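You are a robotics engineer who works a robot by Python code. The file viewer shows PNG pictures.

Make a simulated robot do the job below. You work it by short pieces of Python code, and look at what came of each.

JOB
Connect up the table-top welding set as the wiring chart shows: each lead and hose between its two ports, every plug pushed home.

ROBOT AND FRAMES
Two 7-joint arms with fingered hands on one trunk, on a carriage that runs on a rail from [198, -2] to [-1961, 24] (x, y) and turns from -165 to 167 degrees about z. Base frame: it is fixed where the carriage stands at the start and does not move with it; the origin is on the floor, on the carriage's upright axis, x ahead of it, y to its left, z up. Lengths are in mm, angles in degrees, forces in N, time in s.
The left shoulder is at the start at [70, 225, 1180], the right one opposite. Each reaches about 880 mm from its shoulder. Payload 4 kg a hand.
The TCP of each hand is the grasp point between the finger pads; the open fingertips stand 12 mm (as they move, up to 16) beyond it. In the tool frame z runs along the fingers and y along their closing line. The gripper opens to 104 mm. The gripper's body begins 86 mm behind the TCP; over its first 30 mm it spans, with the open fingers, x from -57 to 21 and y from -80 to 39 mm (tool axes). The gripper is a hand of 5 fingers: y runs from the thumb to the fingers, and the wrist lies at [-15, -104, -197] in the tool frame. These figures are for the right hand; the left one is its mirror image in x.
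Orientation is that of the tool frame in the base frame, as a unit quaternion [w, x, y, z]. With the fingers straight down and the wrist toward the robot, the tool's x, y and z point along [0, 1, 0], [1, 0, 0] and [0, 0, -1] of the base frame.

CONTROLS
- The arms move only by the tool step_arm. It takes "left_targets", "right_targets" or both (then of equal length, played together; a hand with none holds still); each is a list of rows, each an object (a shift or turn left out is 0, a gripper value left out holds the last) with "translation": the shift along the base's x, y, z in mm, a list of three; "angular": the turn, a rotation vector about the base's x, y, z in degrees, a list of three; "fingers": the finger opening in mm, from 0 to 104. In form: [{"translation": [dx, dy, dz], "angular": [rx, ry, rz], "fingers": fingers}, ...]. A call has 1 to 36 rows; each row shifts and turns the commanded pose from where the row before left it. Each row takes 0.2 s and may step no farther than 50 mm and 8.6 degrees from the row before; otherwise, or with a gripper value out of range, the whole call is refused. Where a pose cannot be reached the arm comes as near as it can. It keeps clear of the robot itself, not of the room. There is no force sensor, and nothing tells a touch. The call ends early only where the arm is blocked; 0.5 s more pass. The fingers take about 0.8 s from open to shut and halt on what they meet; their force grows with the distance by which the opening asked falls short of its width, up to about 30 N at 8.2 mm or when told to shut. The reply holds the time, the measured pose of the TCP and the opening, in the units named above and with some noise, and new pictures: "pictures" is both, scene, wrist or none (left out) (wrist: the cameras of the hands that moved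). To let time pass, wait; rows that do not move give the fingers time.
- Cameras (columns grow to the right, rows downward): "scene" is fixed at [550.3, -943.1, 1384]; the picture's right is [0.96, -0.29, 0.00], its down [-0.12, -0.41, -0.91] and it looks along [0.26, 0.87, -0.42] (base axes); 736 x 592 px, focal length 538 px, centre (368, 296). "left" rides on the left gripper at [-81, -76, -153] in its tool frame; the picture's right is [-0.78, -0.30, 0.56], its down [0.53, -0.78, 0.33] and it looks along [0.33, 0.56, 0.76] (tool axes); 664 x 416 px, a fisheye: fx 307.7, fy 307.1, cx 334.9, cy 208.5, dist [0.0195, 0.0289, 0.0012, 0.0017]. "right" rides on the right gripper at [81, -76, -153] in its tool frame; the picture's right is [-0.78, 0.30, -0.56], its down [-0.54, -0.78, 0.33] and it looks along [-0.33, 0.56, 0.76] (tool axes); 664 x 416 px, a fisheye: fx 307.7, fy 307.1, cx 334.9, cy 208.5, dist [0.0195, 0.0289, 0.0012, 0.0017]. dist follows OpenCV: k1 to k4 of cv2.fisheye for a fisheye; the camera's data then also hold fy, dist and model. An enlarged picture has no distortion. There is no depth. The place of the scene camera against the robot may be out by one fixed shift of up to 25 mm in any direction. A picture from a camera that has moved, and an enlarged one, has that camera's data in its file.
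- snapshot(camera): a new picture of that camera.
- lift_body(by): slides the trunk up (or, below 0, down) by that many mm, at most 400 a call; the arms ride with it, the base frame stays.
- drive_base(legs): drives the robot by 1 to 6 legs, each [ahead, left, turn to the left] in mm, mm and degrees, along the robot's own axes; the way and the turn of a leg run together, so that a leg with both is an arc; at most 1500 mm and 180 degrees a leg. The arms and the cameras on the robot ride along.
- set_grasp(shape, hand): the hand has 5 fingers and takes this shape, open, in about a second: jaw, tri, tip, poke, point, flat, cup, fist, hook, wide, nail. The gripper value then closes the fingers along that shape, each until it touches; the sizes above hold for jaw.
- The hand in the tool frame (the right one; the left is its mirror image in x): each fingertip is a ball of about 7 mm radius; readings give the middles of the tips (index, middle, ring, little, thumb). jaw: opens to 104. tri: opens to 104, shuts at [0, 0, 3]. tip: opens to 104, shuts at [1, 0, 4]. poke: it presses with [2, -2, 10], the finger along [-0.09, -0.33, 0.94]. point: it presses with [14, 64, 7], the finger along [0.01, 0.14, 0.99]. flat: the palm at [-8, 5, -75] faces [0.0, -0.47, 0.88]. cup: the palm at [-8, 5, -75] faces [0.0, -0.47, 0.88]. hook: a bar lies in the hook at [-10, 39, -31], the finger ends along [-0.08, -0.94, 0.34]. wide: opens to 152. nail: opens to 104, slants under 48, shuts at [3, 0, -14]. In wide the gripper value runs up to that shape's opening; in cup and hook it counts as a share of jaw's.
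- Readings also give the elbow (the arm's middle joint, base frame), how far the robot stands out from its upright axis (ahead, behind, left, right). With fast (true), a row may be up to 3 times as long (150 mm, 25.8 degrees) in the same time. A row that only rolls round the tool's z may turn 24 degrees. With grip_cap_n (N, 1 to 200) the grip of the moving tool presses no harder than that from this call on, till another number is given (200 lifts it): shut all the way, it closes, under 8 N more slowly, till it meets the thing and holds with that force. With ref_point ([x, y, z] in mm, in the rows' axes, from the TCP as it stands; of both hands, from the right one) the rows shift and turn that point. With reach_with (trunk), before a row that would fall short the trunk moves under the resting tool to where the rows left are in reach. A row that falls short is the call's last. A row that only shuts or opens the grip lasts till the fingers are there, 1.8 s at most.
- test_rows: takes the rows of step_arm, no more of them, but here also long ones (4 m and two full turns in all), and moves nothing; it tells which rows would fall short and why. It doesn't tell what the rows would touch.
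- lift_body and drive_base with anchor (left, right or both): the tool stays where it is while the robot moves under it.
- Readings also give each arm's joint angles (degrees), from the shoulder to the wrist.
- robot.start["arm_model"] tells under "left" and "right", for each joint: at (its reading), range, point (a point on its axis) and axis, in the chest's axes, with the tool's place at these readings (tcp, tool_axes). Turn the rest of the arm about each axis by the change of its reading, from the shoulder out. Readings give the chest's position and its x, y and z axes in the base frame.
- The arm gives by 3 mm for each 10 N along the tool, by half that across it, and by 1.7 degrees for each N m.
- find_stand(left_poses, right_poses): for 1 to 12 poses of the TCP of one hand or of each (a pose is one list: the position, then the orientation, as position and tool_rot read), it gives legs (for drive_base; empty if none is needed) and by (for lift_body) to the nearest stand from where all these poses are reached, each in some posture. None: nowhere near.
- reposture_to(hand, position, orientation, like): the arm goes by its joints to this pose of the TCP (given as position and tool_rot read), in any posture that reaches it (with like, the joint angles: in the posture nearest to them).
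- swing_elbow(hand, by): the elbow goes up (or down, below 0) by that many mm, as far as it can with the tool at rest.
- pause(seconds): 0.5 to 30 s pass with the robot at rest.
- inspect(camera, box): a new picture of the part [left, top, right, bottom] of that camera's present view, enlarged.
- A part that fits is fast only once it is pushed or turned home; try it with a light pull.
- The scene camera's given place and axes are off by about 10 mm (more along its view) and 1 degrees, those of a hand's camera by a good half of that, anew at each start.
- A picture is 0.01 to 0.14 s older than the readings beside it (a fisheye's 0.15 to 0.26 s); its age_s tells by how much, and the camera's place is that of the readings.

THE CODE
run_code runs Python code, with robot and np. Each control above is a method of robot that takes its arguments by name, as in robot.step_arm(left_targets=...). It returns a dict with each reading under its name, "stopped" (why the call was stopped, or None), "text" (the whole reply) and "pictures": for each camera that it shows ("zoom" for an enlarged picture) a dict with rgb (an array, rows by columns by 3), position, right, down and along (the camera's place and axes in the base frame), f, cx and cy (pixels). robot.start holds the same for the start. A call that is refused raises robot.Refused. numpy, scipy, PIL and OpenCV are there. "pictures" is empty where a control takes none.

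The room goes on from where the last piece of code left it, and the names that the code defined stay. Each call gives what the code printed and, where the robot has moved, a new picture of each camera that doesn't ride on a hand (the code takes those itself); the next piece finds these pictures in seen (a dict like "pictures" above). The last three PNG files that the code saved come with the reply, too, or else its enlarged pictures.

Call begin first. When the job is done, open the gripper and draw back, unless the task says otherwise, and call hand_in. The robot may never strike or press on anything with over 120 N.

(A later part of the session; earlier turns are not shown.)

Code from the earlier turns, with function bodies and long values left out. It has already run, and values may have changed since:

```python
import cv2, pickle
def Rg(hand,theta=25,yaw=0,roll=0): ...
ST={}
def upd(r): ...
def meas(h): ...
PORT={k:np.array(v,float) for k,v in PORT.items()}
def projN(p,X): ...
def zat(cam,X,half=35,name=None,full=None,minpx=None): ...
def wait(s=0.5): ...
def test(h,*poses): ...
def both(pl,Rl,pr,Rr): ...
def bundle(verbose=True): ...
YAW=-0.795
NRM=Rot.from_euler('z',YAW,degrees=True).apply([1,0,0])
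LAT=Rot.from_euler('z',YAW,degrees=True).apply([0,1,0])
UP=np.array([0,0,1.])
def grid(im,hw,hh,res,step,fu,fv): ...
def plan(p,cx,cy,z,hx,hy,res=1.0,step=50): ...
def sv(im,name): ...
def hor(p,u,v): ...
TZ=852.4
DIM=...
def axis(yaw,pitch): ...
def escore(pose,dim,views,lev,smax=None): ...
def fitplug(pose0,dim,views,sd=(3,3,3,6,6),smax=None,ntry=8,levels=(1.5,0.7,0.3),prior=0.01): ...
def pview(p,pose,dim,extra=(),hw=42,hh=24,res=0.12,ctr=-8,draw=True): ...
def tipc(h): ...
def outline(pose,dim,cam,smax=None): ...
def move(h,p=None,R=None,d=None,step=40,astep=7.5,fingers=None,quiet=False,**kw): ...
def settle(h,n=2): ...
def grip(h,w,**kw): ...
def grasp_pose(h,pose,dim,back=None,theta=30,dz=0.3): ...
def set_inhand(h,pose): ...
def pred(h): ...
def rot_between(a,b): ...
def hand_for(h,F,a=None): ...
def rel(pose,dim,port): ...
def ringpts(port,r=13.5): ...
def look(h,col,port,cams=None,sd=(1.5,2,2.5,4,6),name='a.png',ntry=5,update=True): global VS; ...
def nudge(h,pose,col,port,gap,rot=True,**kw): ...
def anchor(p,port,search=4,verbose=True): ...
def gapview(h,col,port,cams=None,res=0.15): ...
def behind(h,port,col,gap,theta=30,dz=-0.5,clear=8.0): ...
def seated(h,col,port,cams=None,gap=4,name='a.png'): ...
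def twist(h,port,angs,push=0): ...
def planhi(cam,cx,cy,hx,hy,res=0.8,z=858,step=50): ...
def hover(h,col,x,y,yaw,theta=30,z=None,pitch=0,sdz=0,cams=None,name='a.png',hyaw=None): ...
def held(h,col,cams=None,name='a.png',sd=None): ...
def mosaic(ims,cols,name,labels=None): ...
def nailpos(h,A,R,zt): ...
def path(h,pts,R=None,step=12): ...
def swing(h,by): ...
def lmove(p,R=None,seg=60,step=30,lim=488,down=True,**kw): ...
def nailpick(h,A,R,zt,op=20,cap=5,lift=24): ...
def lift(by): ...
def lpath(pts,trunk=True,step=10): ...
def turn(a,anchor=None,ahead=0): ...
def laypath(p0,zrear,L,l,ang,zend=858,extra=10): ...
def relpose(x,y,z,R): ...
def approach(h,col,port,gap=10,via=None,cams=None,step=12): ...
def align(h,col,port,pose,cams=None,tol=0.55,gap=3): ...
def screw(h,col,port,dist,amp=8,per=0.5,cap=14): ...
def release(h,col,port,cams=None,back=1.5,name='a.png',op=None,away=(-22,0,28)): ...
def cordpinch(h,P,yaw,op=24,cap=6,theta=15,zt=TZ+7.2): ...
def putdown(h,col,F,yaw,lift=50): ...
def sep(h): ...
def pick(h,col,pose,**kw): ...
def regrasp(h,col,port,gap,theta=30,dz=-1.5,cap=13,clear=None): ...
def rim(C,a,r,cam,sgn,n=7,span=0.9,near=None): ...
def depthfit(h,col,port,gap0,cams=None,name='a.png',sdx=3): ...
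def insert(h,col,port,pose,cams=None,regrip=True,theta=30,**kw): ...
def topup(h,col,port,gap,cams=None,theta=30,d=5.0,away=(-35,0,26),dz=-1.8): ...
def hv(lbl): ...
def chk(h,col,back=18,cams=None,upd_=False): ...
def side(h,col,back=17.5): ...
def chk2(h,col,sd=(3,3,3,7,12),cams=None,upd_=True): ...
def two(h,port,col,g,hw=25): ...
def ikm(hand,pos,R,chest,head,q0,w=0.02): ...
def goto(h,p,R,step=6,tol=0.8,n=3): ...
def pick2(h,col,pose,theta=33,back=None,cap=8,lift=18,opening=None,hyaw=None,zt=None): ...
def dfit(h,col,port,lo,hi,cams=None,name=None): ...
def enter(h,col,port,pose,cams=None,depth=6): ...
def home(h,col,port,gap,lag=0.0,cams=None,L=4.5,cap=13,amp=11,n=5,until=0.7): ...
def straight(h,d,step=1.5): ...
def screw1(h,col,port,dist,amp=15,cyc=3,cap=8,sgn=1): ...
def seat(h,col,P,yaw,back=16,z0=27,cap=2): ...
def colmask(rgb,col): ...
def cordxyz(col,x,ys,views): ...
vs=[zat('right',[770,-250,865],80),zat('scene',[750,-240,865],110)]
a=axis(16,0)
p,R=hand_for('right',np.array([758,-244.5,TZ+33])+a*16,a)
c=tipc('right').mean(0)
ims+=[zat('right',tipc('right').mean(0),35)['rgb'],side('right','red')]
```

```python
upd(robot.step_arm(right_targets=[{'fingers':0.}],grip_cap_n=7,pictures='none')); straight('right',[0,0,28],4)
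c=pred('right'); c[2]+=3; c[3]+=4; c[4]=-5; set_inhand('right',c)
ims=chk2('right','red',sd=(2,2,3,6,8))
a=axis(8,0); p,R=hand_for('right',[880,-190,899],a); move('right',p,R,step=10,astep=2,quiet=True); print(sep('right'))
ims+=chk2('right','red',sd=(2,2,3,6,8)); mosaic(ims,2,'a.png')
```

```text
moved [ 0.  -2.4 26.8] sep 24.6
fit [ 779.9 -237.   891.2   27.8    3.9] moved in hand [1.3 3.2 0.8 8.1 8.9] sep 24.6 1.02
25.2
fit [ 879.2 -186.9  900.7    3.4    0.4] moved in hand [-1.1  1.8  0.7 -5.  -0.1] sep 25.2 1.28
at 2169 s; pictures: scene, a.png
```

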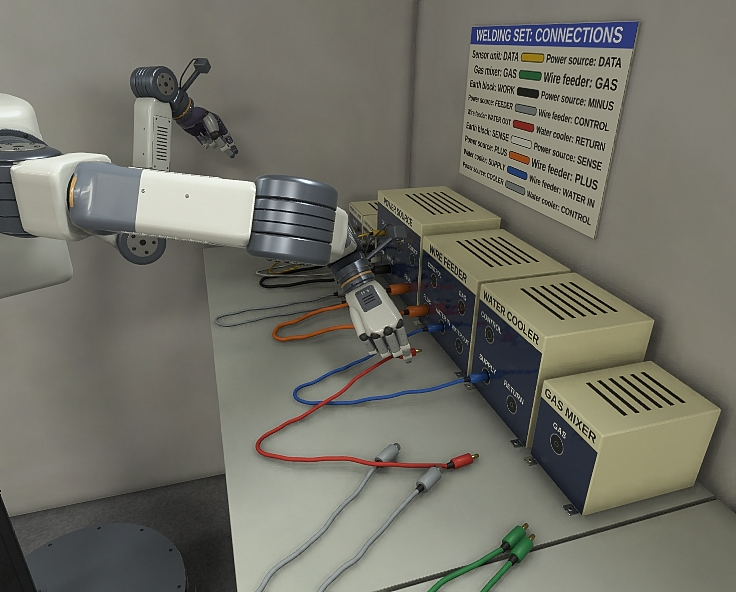

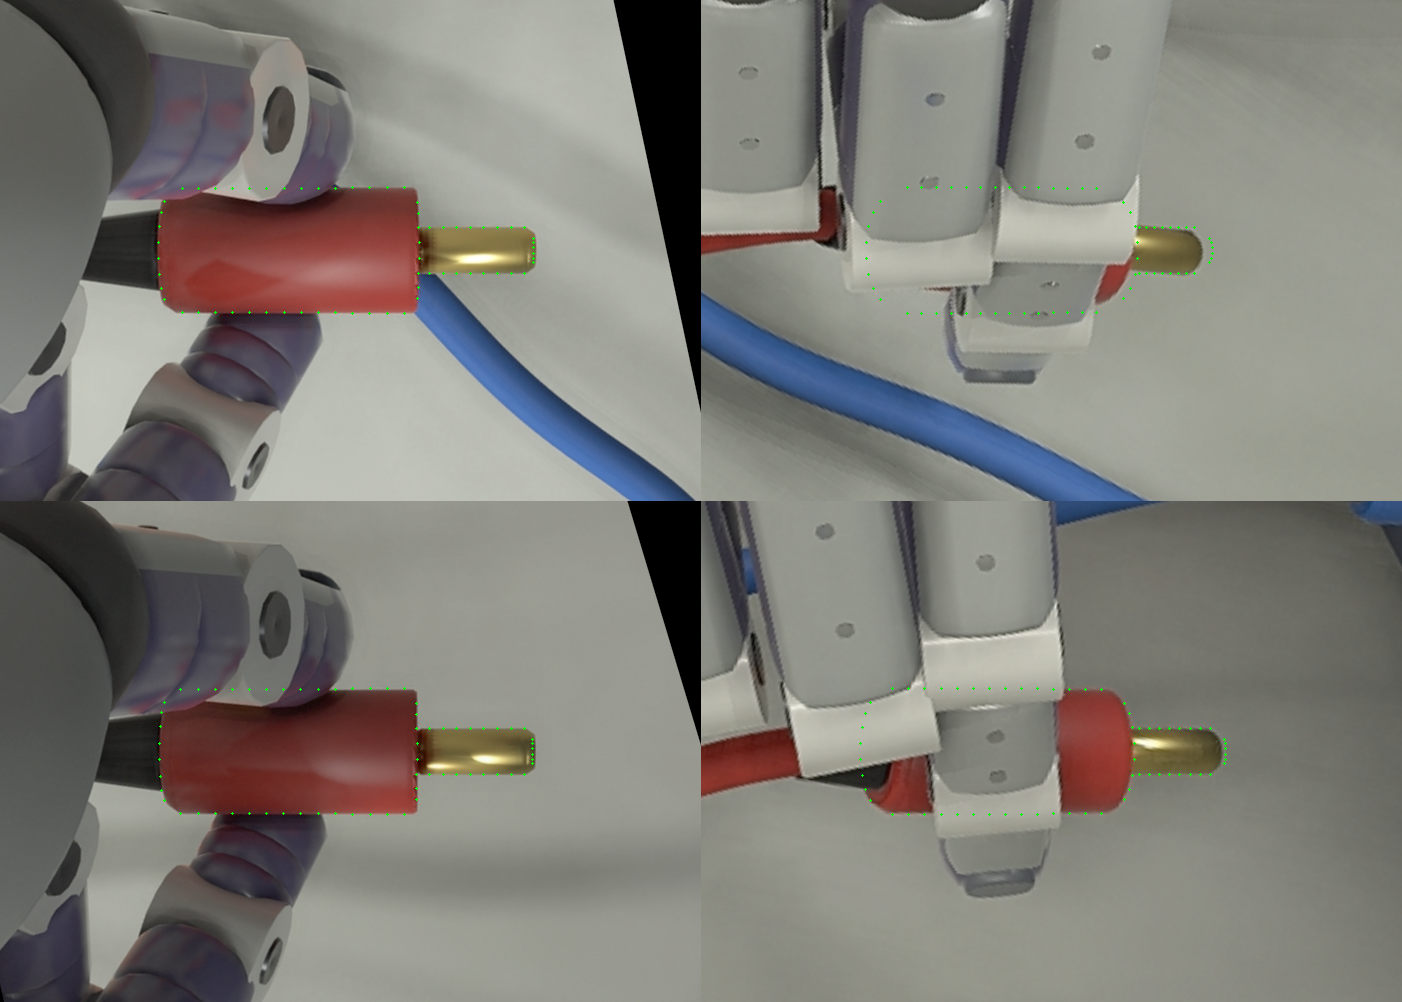

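```python
def lineup(h,col,port,dy=1.0,dp=1.0,g=12,xv=905):
    Lp=DIM[col][3]; a=axis(YAW+dy,dp); p,R=hand_for(h,PORT[port]-NRM*(g+1)-a*Lp,a)
    move(h,[min(xv,p[0]-15),p[1],p[2]],R,step=8,astep=3,quiet=True); move(h,p,R,step=8,quiet=True); settle(h,3)
    pose=look(h,col,port,sd=(2,2,2.5,4,5),ntry=8)
    for k in range(4):
        r=rel(pose,DIM[col],port)
        if sep(h)<12 and DIM[col][0]>7.2 and False: break
        big=abs(r[3])>3 or abs(r[4])>3
        if np.hypot(r[1],r[2])<0.6 and not big: break
        nudge(h,pose,col,port,g-1,rot=big); settle(h,3)
        pose=look(h,col,port,sd=(1.2,1.2,1.2,2,3),ntry=4)
    print('sep',sep(h)); return pose
def pinin(h,col,port,pose,depth=8):
    r=rel(pose,DIM[col],port); Lp=DIM[col][3]
    straight(h,NRM*(-r[0]-2.3)-LAT*r[1]-UP*r[2],3); ims=two(h,port,col,Lp+2)
    straight(h,NRM*(depth+2.3)); ims+=two(h,port,col,Lp+2); mosaic(ims,2,'b.png')
pose=lineup('right','red','wf_out')
r=rel(pose,DIM['red'],'wf_out')
if np.hypot(r[1],r[2])<0.9 and sep('right')>20: pinin('right','red','wf_out',pose)
```

```text
ring right [-0.9 -0.1] 0.64; ring scene [-0.2 -0. ] 0.94; pred [-13.7  -0.3  -2.2   1.3   1.3] seen [gap,left,up,yaw,pitch] [-15.1  -0.5  -1.    5.    0.5] score 1.19
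ring right [-0.6  0.1] 0.34; ring scene [-0.2 -0.1] 0.93; pred [-8.5 -0.4  1.4 -0.4 -0. ] seen [gap,left,up,yaw,pitch] [-10.1   0.2   0.4   0.7   0.8] score 1.18
sep 25.3
moved [ 7.4 -0.2  1.2] sep 25.3
moved [ 8.3  0.3 -2.1] sep 23.2
at 2180 s; pictures: scene, a.png, b.png
```

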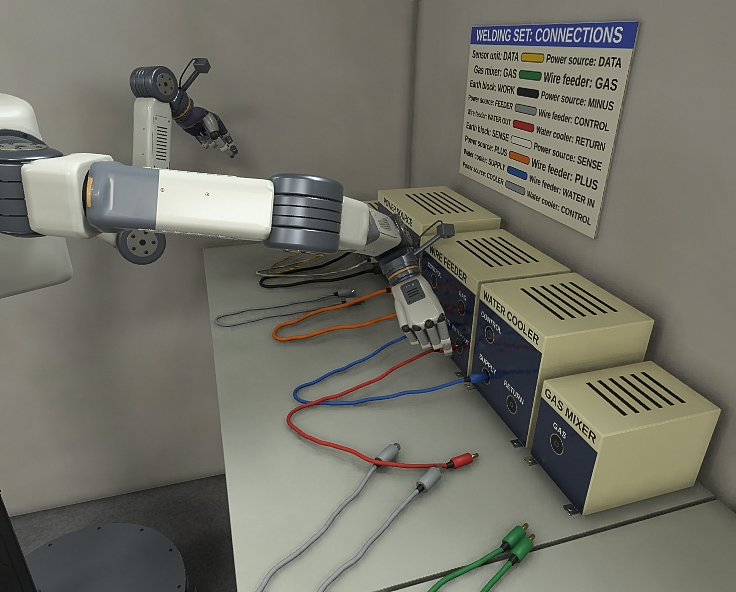

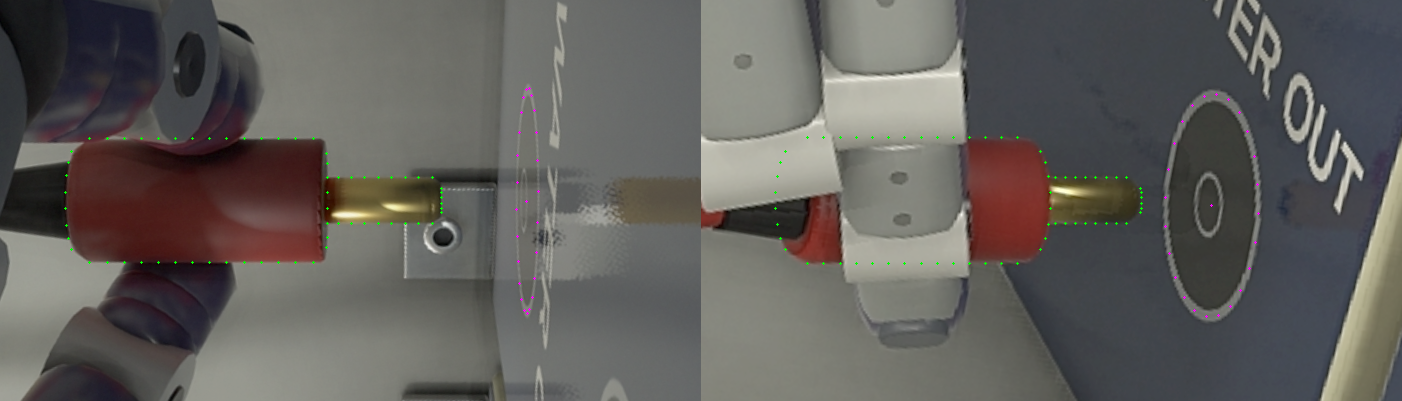

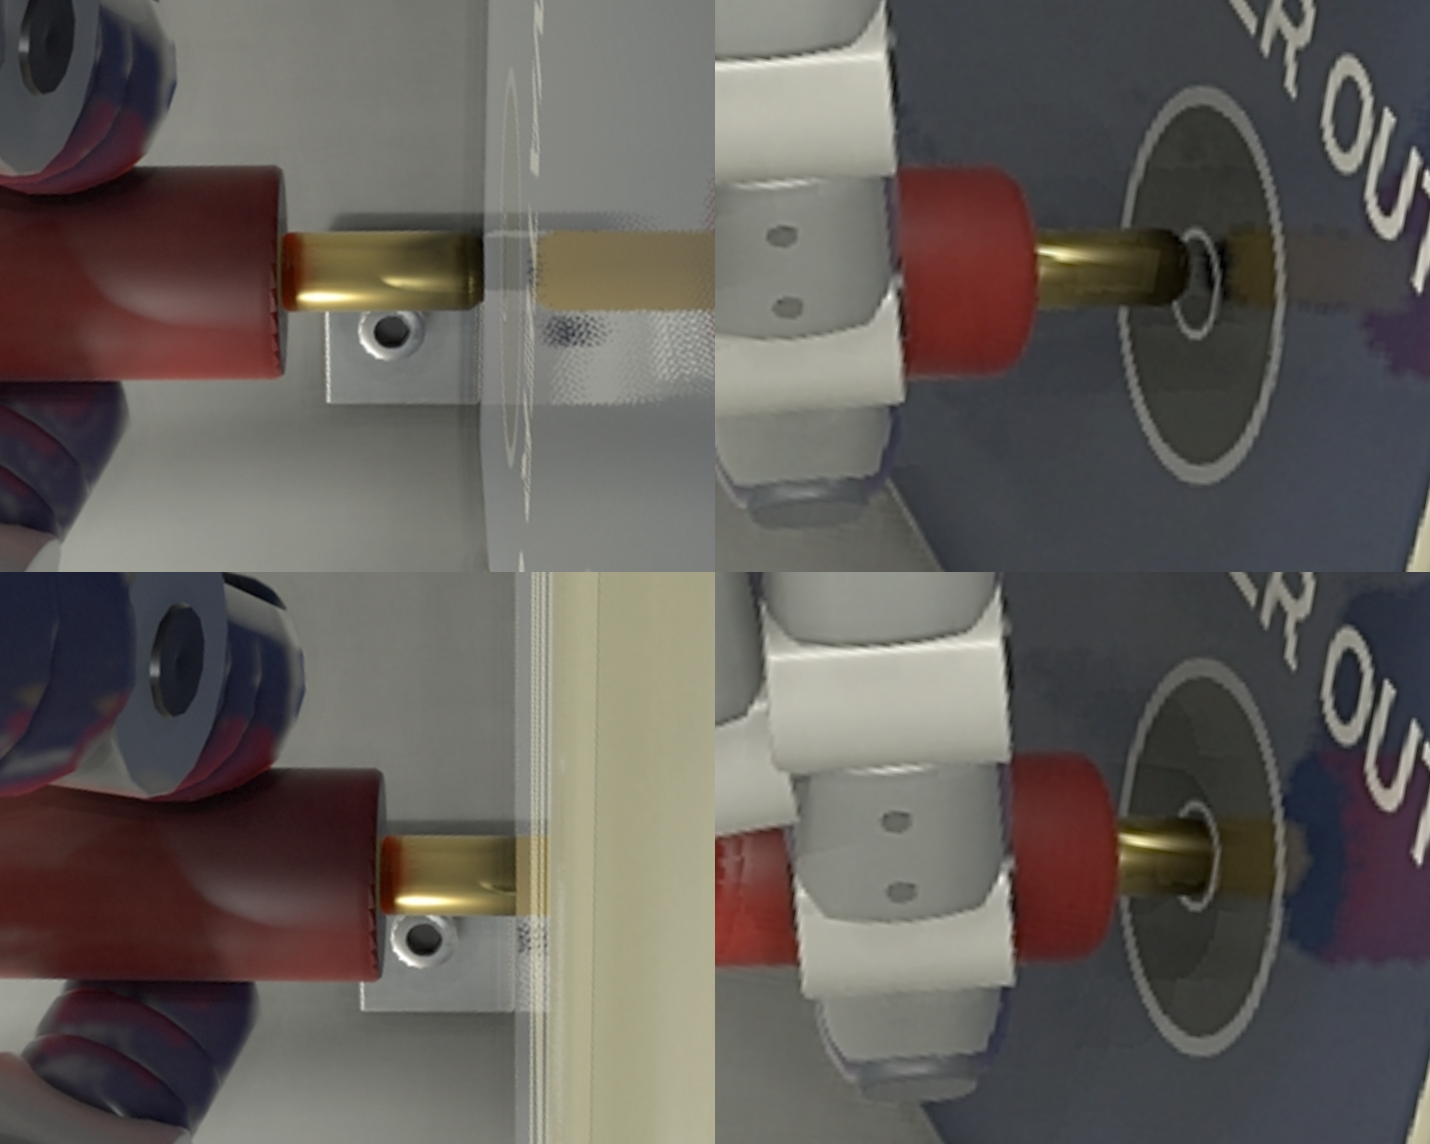

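```python
screw1('right','red','wf_out',3.5,cap=9); ims=two('right','wf_out','red',16); mosaic(ims,2,'a.png')
```

```text
screw 3.5 hand moved [ 4.6 -0.   1.7] sep 23.2
at 2185 s; pictures: scene, a.png
```

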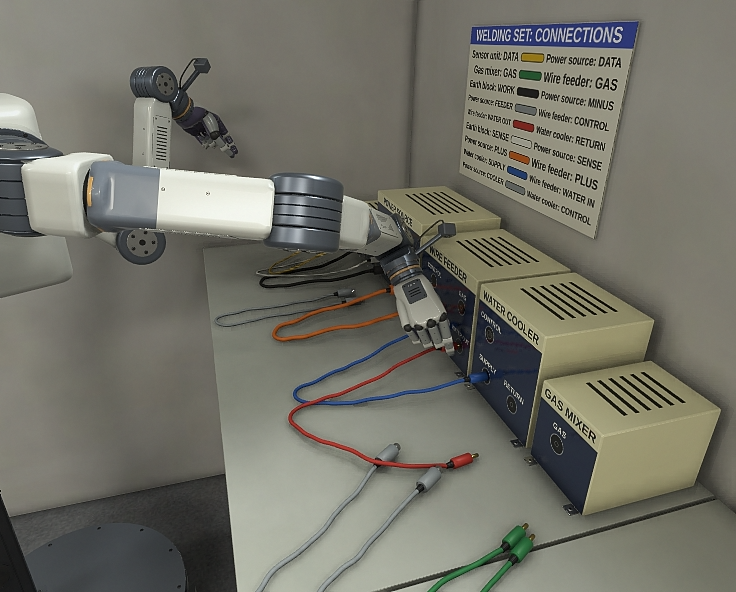

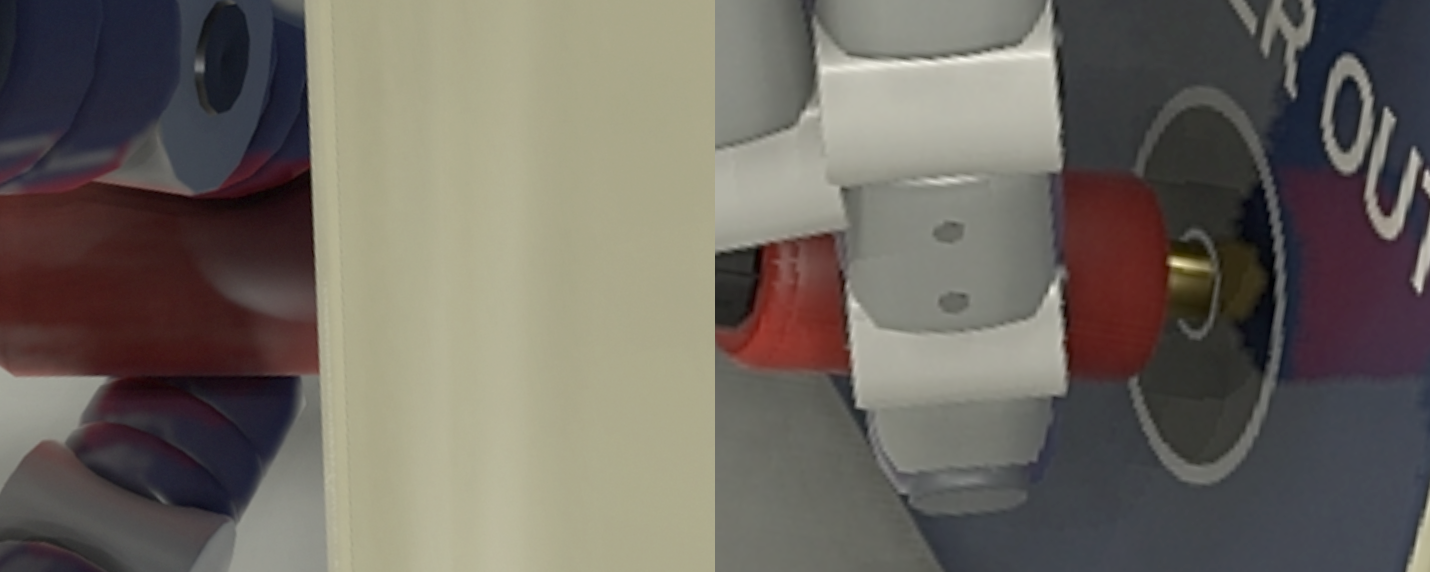

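```python
def finish(h,col,port,g0,theta=32,dz=-2.8,back=1.8):
    straight(h,-NRM*back); grip(h,2*DIM[col][0]+13); move(h,d=[-5,0,0],quiet=True)
    regrasp(h,col,port,g0,theta=theta,dz=dz); print(sep(h))
    g,im3=dfit(h,col,port,g0-2.5,g0+3.5,name='a.png')
    if sep(h)<2*DIM[col][0]+4: print('no plug in the grip'); return None
    gap,lag=home(h,col,port,g)
    if gap>1.5: return gap
    screw(h,col,port,1.0,per=1/16+1e-6,amp=10,cap=13)
    return release(h,col,port,name='b.png',away=(-38,0,30),back=2.5)
gap=finish('right','red','wf_out',5.3)
```

```text
moved [-1.5 -1.4 -1.3] sep 23.4
width 29.3 [[-0.5, 21.4, 4.1], [0.1, -21.8, 2.9]]
width 27.9 [[-0.1, 18.5, 5.0], [0.1, -20.3, 2.4]]
regrasp err [-0.4 -0.   0.5]
width 10.5 [[0.9, 12.3, 3.6], [-0.7, -12.3, 3.1]]
24.6
wf_out gap 5.7 yaw 0.0 pitch 1.0 score 3.8
screw 9.200000000000003 hand moved [5.6 0.5 1.1] w 9.9
wf_out gap 1.9 yaw 0.0 pitch 1.0 score 3.7
  lag 5.4 sep 24.6
screw 0.05 hand moved [ 0.9 -0.2  0.4] w 10.1
wf_out gap -0.2 yaw -1.5 pitch 0.5 score 3.0
  lag 3.4 sep 24.6
screw 1.0 hand moved [1.5 0.6 0.1] w 10.8
width 29.7 [[0.3, 22.1, 3.8], [-0.4, -22.2, 3.1]]
wf_out gap -0.2 yaw 0.5 pitch 1.0 score 3.9
at 2218 s; pictures: scene, a.png, b.png
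```

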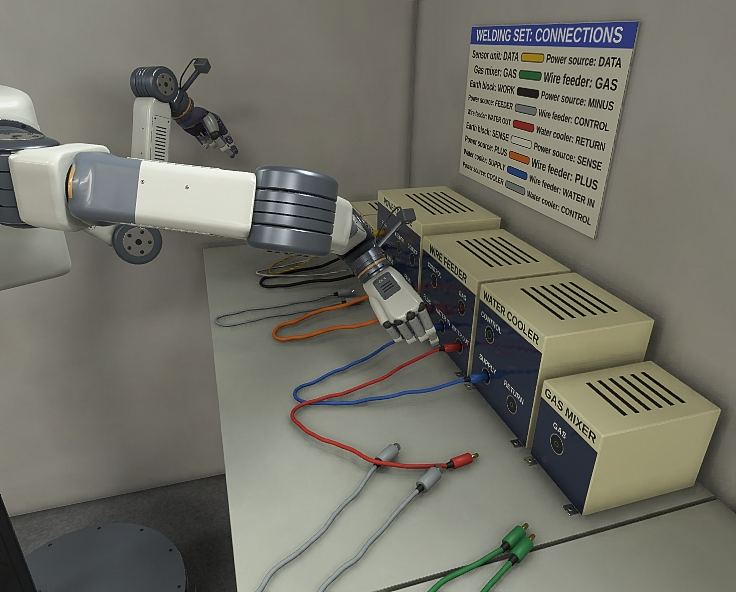

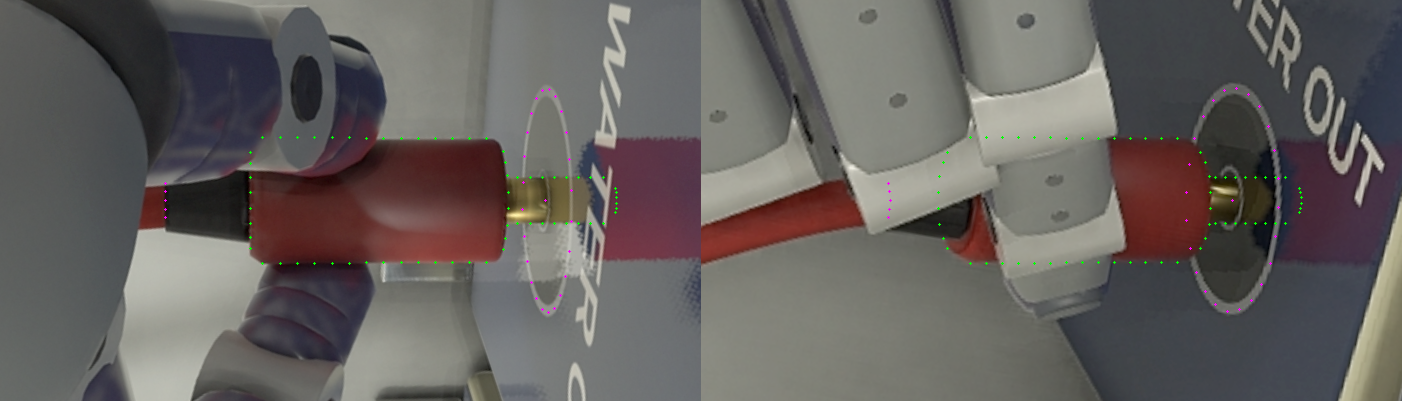

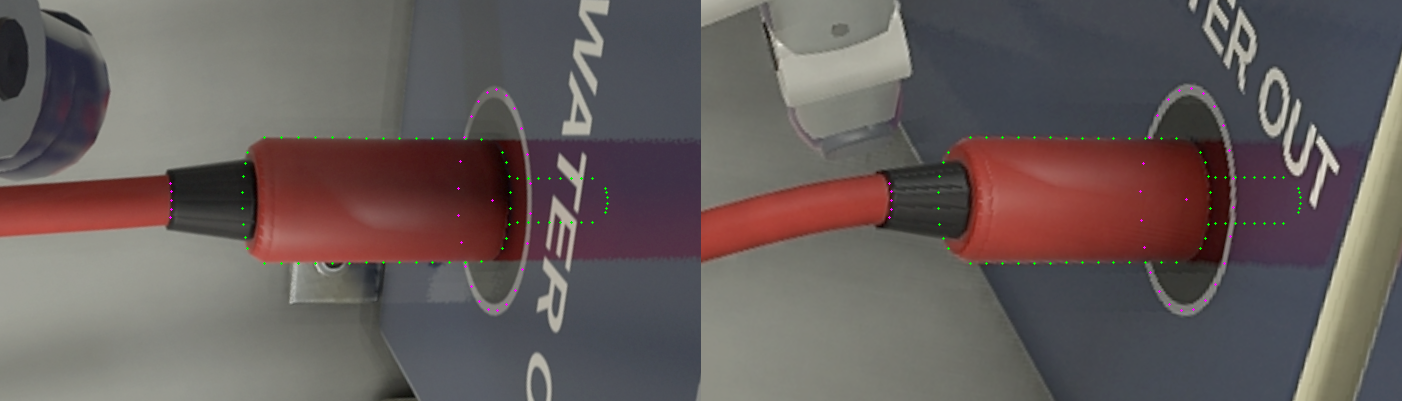

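```python
move('right',[860,-260,990],Rg('right',30,0),step=25,quiet=True); move('right',[770,-370,990],Rg('right',25,0),step=25,quiet=True); wait(); print(ST['right_joint angles'],ST['right_elbow'])
im=planhi('right',820,-410,140,130,0.4,z=857,step=20); sv(im,'a.png'); zat('scene',[780,-420,860],160,'b.png');
```

```text
[94.2, 99.3, -105.4, 124.5, -137.2, 97.8, -30.4] [462.8, -496.1, 1213.9]
at 2222 s; pictures: scene, a.png, b.png
```

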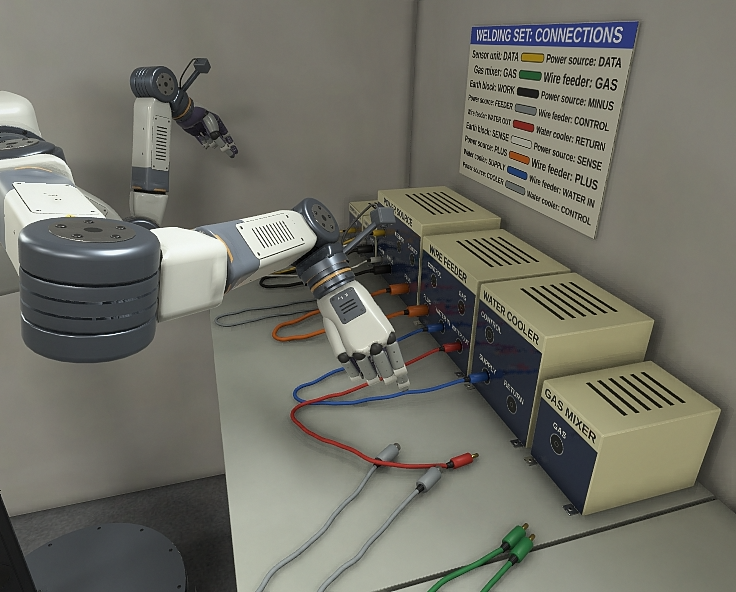

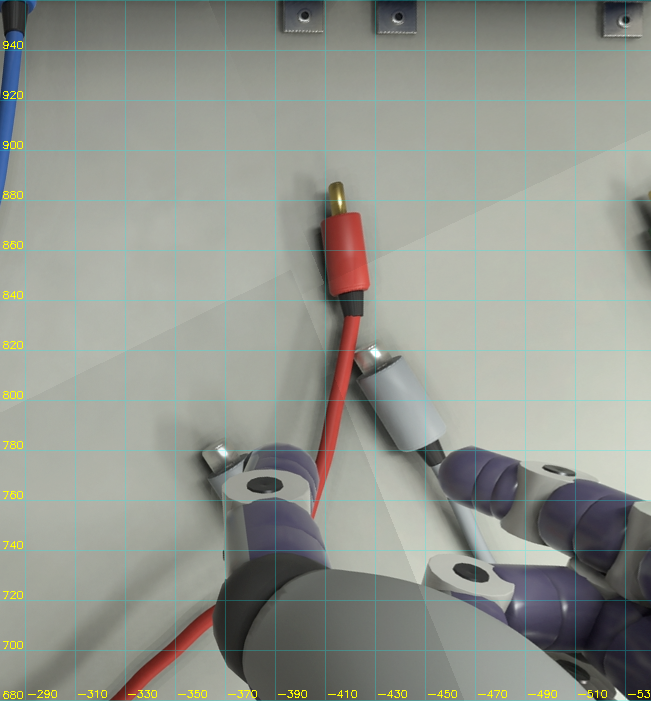

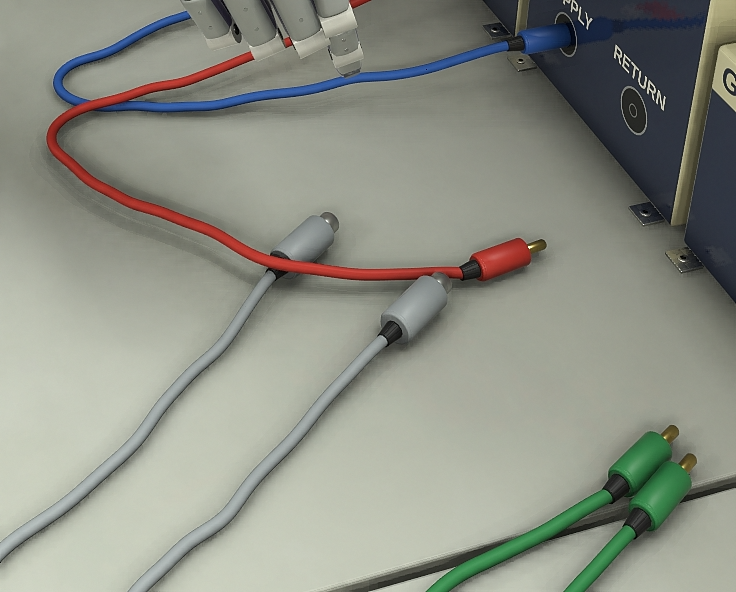

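```python
pose=hover('right','red',874,-416,6,theta=20)
ok=pick2('right','red',pose,theta=20,back=16,cap=6,opening=24,lift=8)
if ok:
    move('right',[868,-375,870],Rg('right',20,0),step=7,astep=2,quiet=True)
    putdown('right','red',[870,-335],-2,lift=40)
    zs=zat('scene',[850,-335,860],60); ps,sc=fitplug(np.array([870,-335,859.9,-2,0.]),DIM['red'],[zs],sd=(8,8,0,14,0),ntry=16,levels=(3,1.5,0.7,0.3)); print(ps,sc)
    pose=hover('right','red',ps[0],ps[1],ps[3],theta=33)
```

```text
red [ 872.9 -415.8  859.9    7.7    0. ] score 1.7
at grasp, err [-1.6 -0.4  1.5]
width 18.8 [[1.0, 12.4, 1.8], [1.4, -11.8, 0.1]]
width 16.3 [[1.2, 11.7, 2.7], [0.9, -12.6, 1.2]]
lifted; sep 25.4 True
width 27.4 [[-0.1, 21.1, 3.7], [0.2, -21.2, 3.0]]
[ 850.7 -388.5  859.9  -46.4    0. ] 1.000314897096366
red [ 851.7 -388.7  859.9  -46.4    0. ] score 1.57
at 2248 s; pictures: scene, a.png
```

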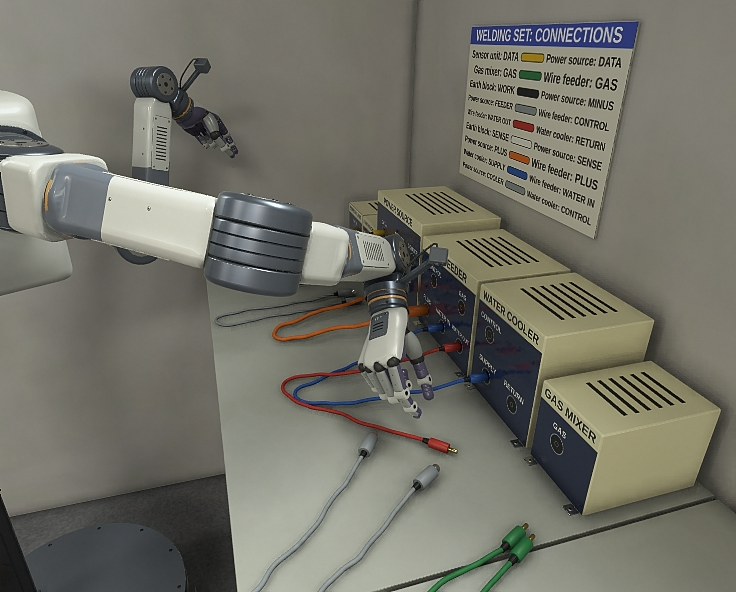

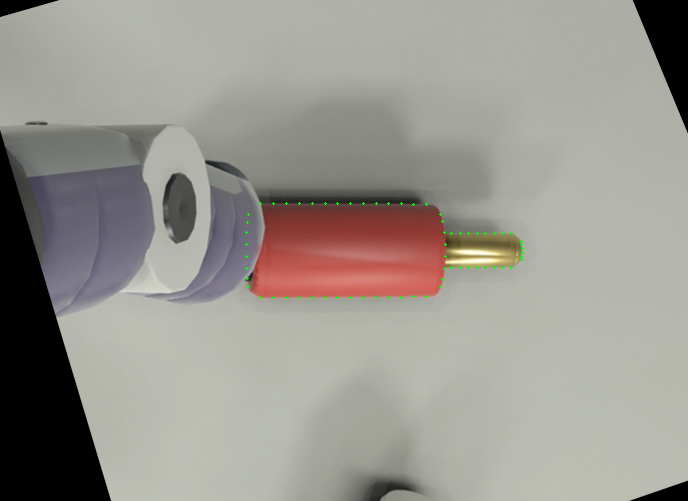

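```python
vs=[zat(c,[800,-438,862],45) for c in('right','scene')]
G2,sc=fitplug(np.array([813,-430,TZ+9.4,33,0.]),DIM['grey'],vs,sd=(4,4,0,6,0),ntry=10,levels=(2.5,1.2,0.6,0.3)); print(G2,sc)
ims=[pview(v,G2,DIM['grey'],hw=50,hh=30,res=0.15,ctr=-15) for v in vs]
Cg=G2[:3]-axis(G2[3],0)*17; yw=G2[3]-85; a=axis(yw,0); F=np.r_[(Cg+a*42)[:2],TZ+30]; print(Cg,F,yw)
Rr=Rg('right',16,yw); print(test('right',([840,-378,900],Rg('right',16,-46)),([841,-377,863],Rg('right',16,-46)),(F-a*14,Rr),(F-a*14-[0,0,20],Rr)))
mosaic(ims,2,'a.png')
```

```text
[ 810.  -424.4  861.8   30.7    0. ] 0.6827655505083264
[ 795.4 -433.1  861.8] [ 819.9 -467.2  882.4] -54.27304005646343
every row is in reach
at 2248 s; pictures: scene, a.png
```

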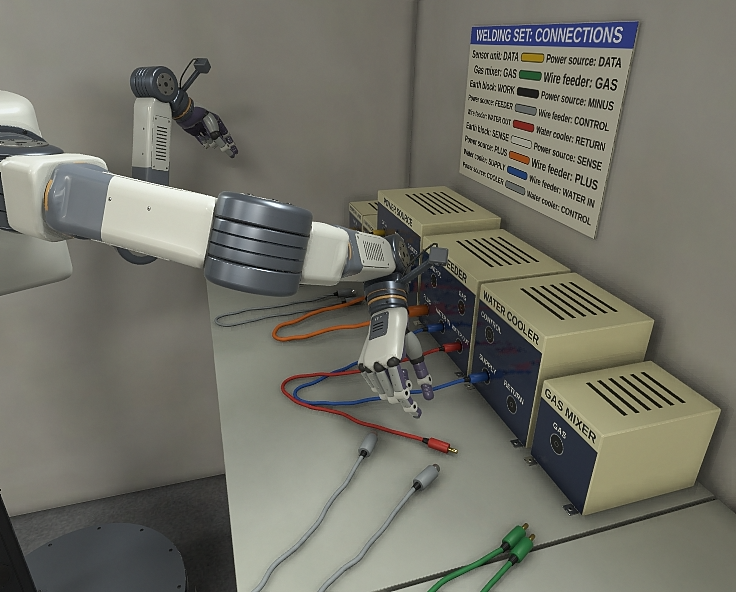

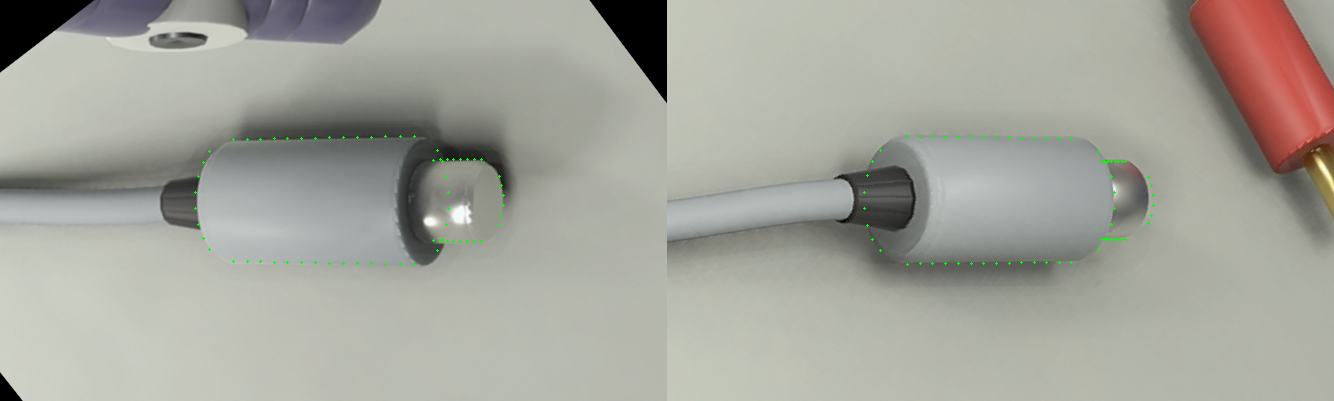

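```python
ok=pick2('right','red',pose,theta=16,back=14.5,cap=6,opening=24,lift=24)
if ok:
    p,R=hand_for('right',F,a); move('right',p+[0,0,2],R,step=7,astep=2,quiet=True); print(goto('right',p,R),sep('right'))
    ims=[zat('right',Cg+a*20,45)['rgb'],zat('scene',Cg+a*20,45)['rgb']]
    straight('right',[0,0,-8],2); grip('right',0,grip_cap_n=2); straight('right',[0,0,-9],1.5)
    ims+=[zat('right',Cg+a*20,45)['rgb'],zat('scene',Cg+a*20,45)['rgb']]; mosaic(ims,2,'a.png'); print(tipc('right'))
```

```text
at grasp, err [-1.4 -0.2  0.7]
width 16.6 [[1.3, 15.0, 3.7], [1.3, -14.5, 3.4]]
width 5.6 [[1.3, 10.9, 4.8], [-1.2, -14.7, 3.6]]
lifted; sep 24.7 True
[-0.7 -0.7 -0.3] 24.6
moved [ 0.4  0.4 -9.6] sep 25.0
width 5.4 [[0.8, 12.2, 4.4], [-0.2, -12.8, 3.0]]
moved [ 1.2  0.  -6.2] sep 26.6
[[ 803.  -463.7  864.3]
 [ 824.1 -447.6  866.5]]
at 2274 s; pictures: scene, a.png
```

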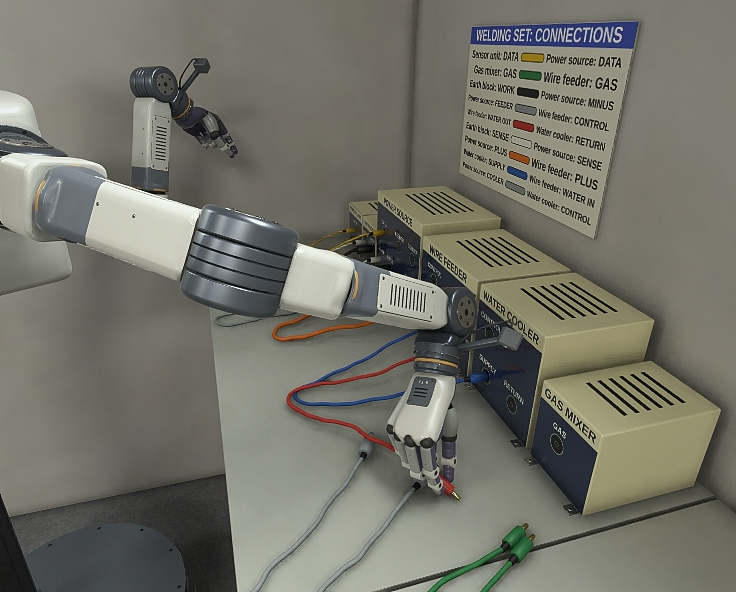

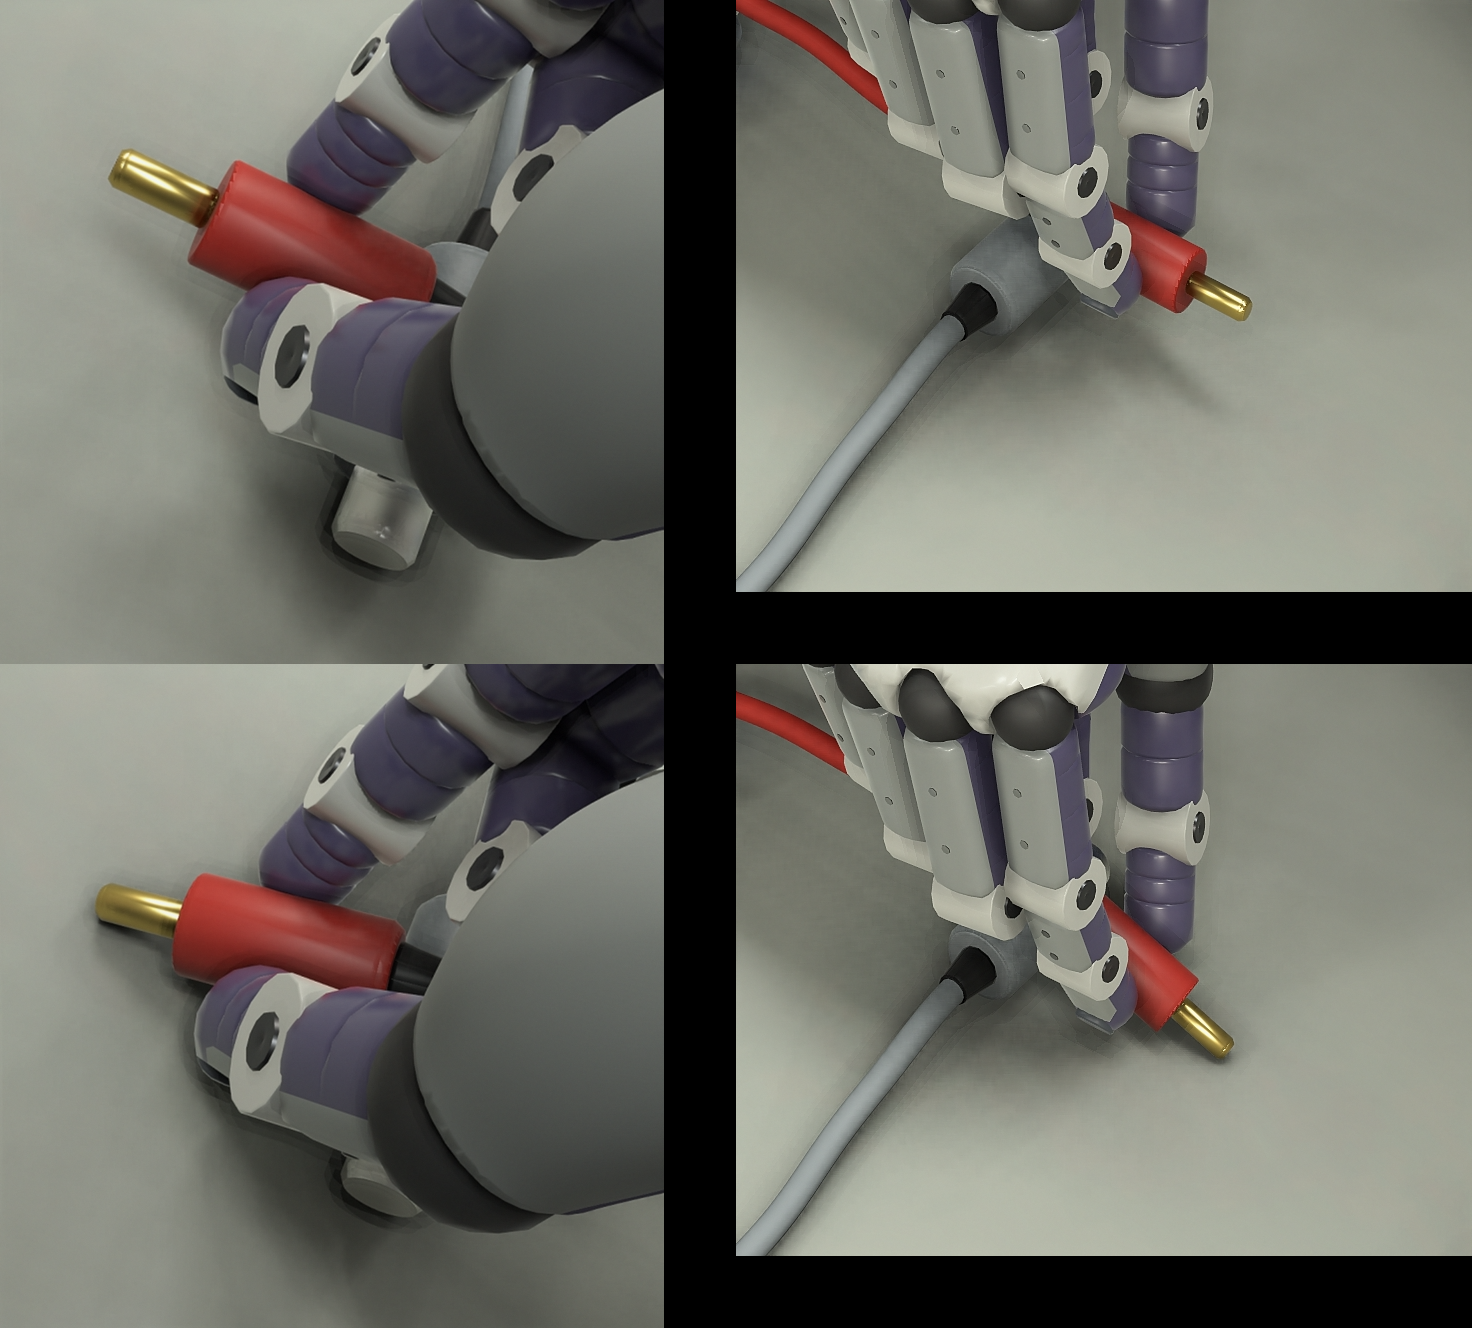

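```python
straight('right',[0,0,-4.8],1.2); print(tipc('right')); ims=[zat('scene',Cg+a*20,45)['rgb']]
grip('right',0,grip_cap_n=7); straight('right',[0,0,22],4)
c=tipc('right').mean(0); set_inhand('right',np.r_[c+axis(yw+8,-20)*13+[0,0,5],yw+8,-20])
ims+=chk2('right','red',sd=(3,3,3,7,8)); mosaic(ims,2,'a.png'); print(pred('right'),tipc('right').mean(0))
```

```text
moved [-1.4  0.2 -5.6] sep 26.1
[[ 801.6 -463.5  858.7]
 [ 821.8 -446.9  860.8]]
width 5.4 [[0.4, 9.7, 4.6], [0.0, -14.3, 2.6]]
moved [ 0.  -0.6 20.5] sep 25.4
fit [ 819.1 -466.9  881.4  -49.1  -17.3] moved in hand [-1.3 -2.5  0.8 -2.8  2.7] sep 25.4 1.02
[ 819.1 -466.9  881.4  -49.1  -17.3] [ 812.  -455.6  880. ]
at 2280 s; pictures: scene, a.png
```

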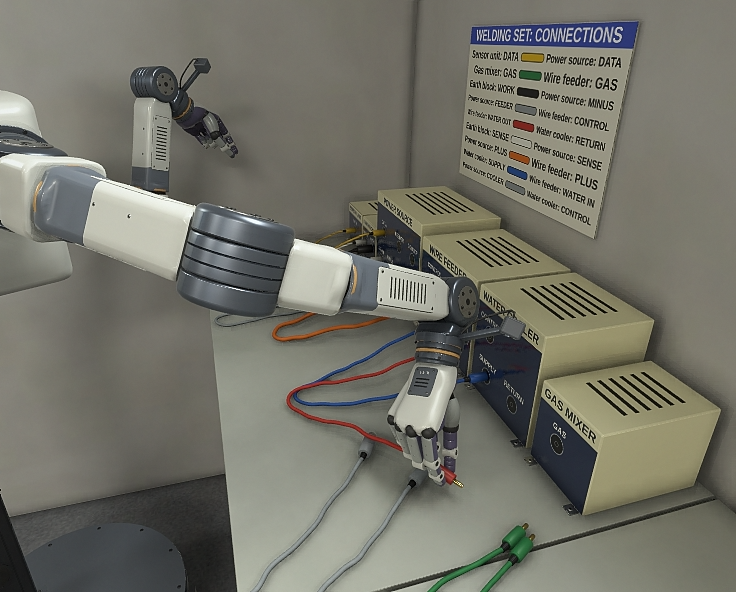

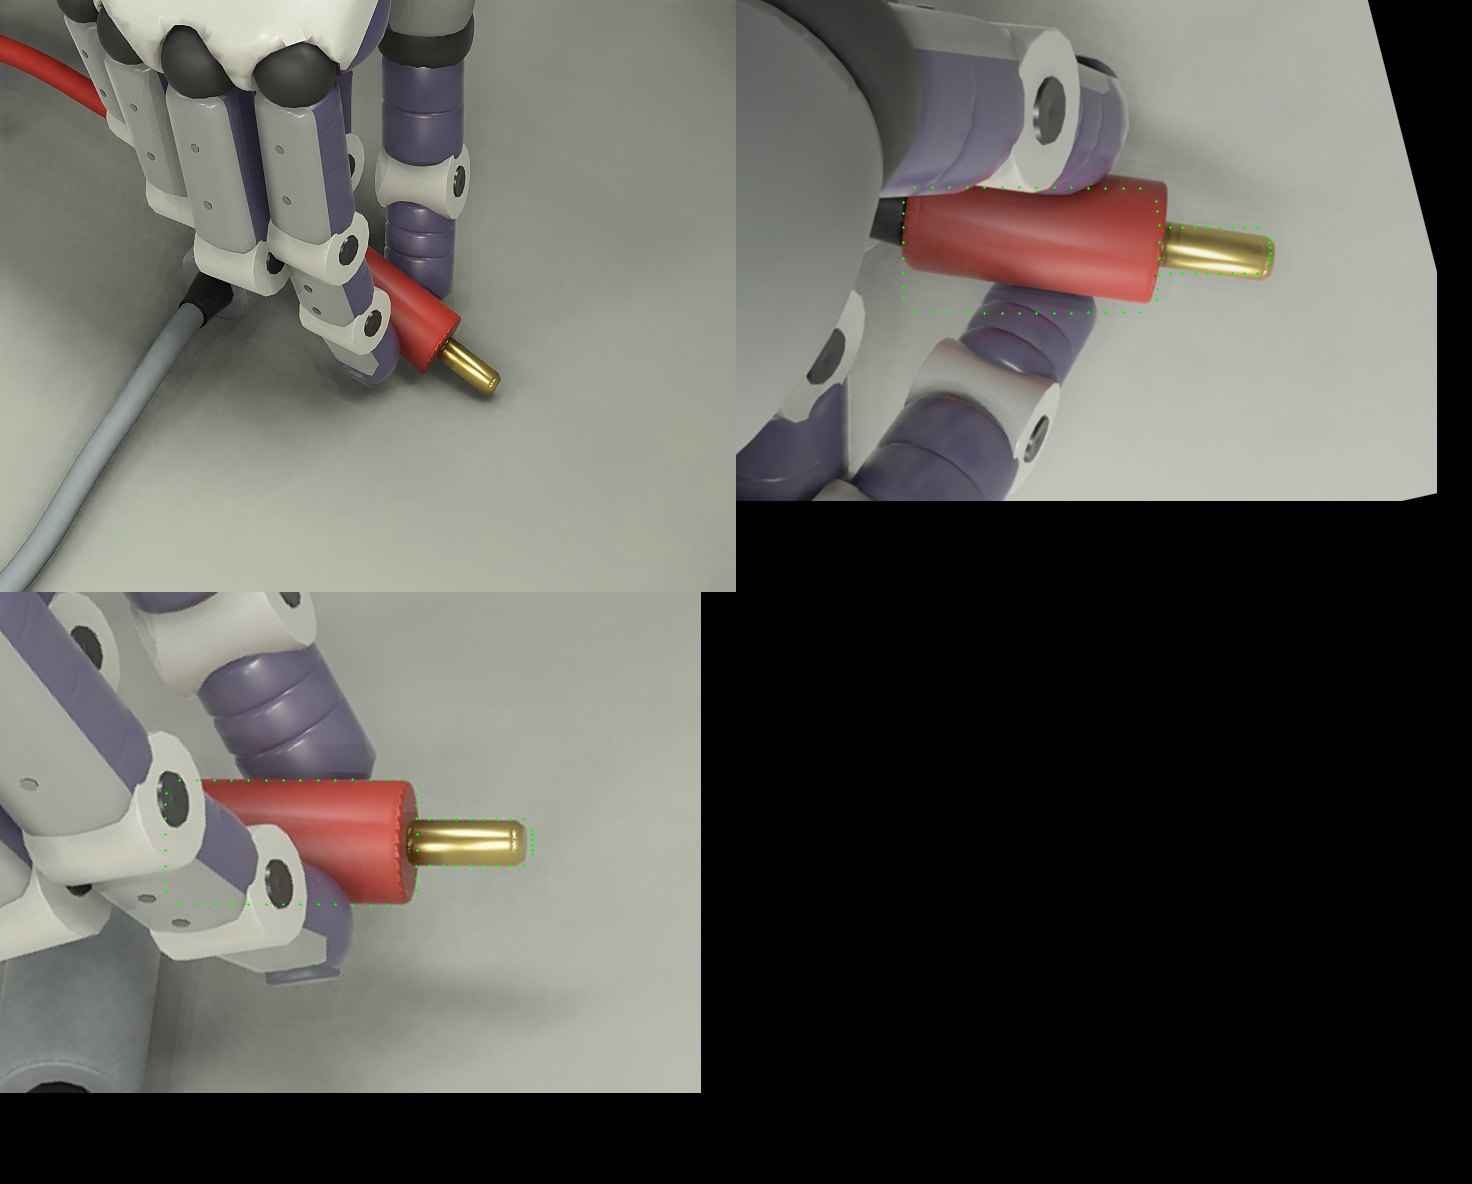

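```python
c=pred('right'); c[3]=-55; c[4]=-19; set_inhand('right',c)
p,R=hand_for('right',[850,-420,895],axis(-30,-8)); move('right',p,R,step=8,astep=3,quiet=True)
p,R=hand_for('right',[900,-368,899],axis(0,0)); move('right',p,R,step=8,astep=3,quiet=True); print(sep('right'))
ims=chk2('right','red',sd=(3,3,3,7,8)); mosaic(ims,2,'a.png'); print(meas('right')[1].as_matrix())
```

```text
24.9
fit [ 899.1 -368.3  899.    -2.8    6.8] moved in hand [ 0.  -0.8  0.4 -3.   6.5] sep 24.9 1.06
[[ 0.8  0.   0.6]
 [ 0.  -1.   0. ]
 [ 0.6  0.  -0.8]]
at 2285 s; pictures: scene, a.png
```

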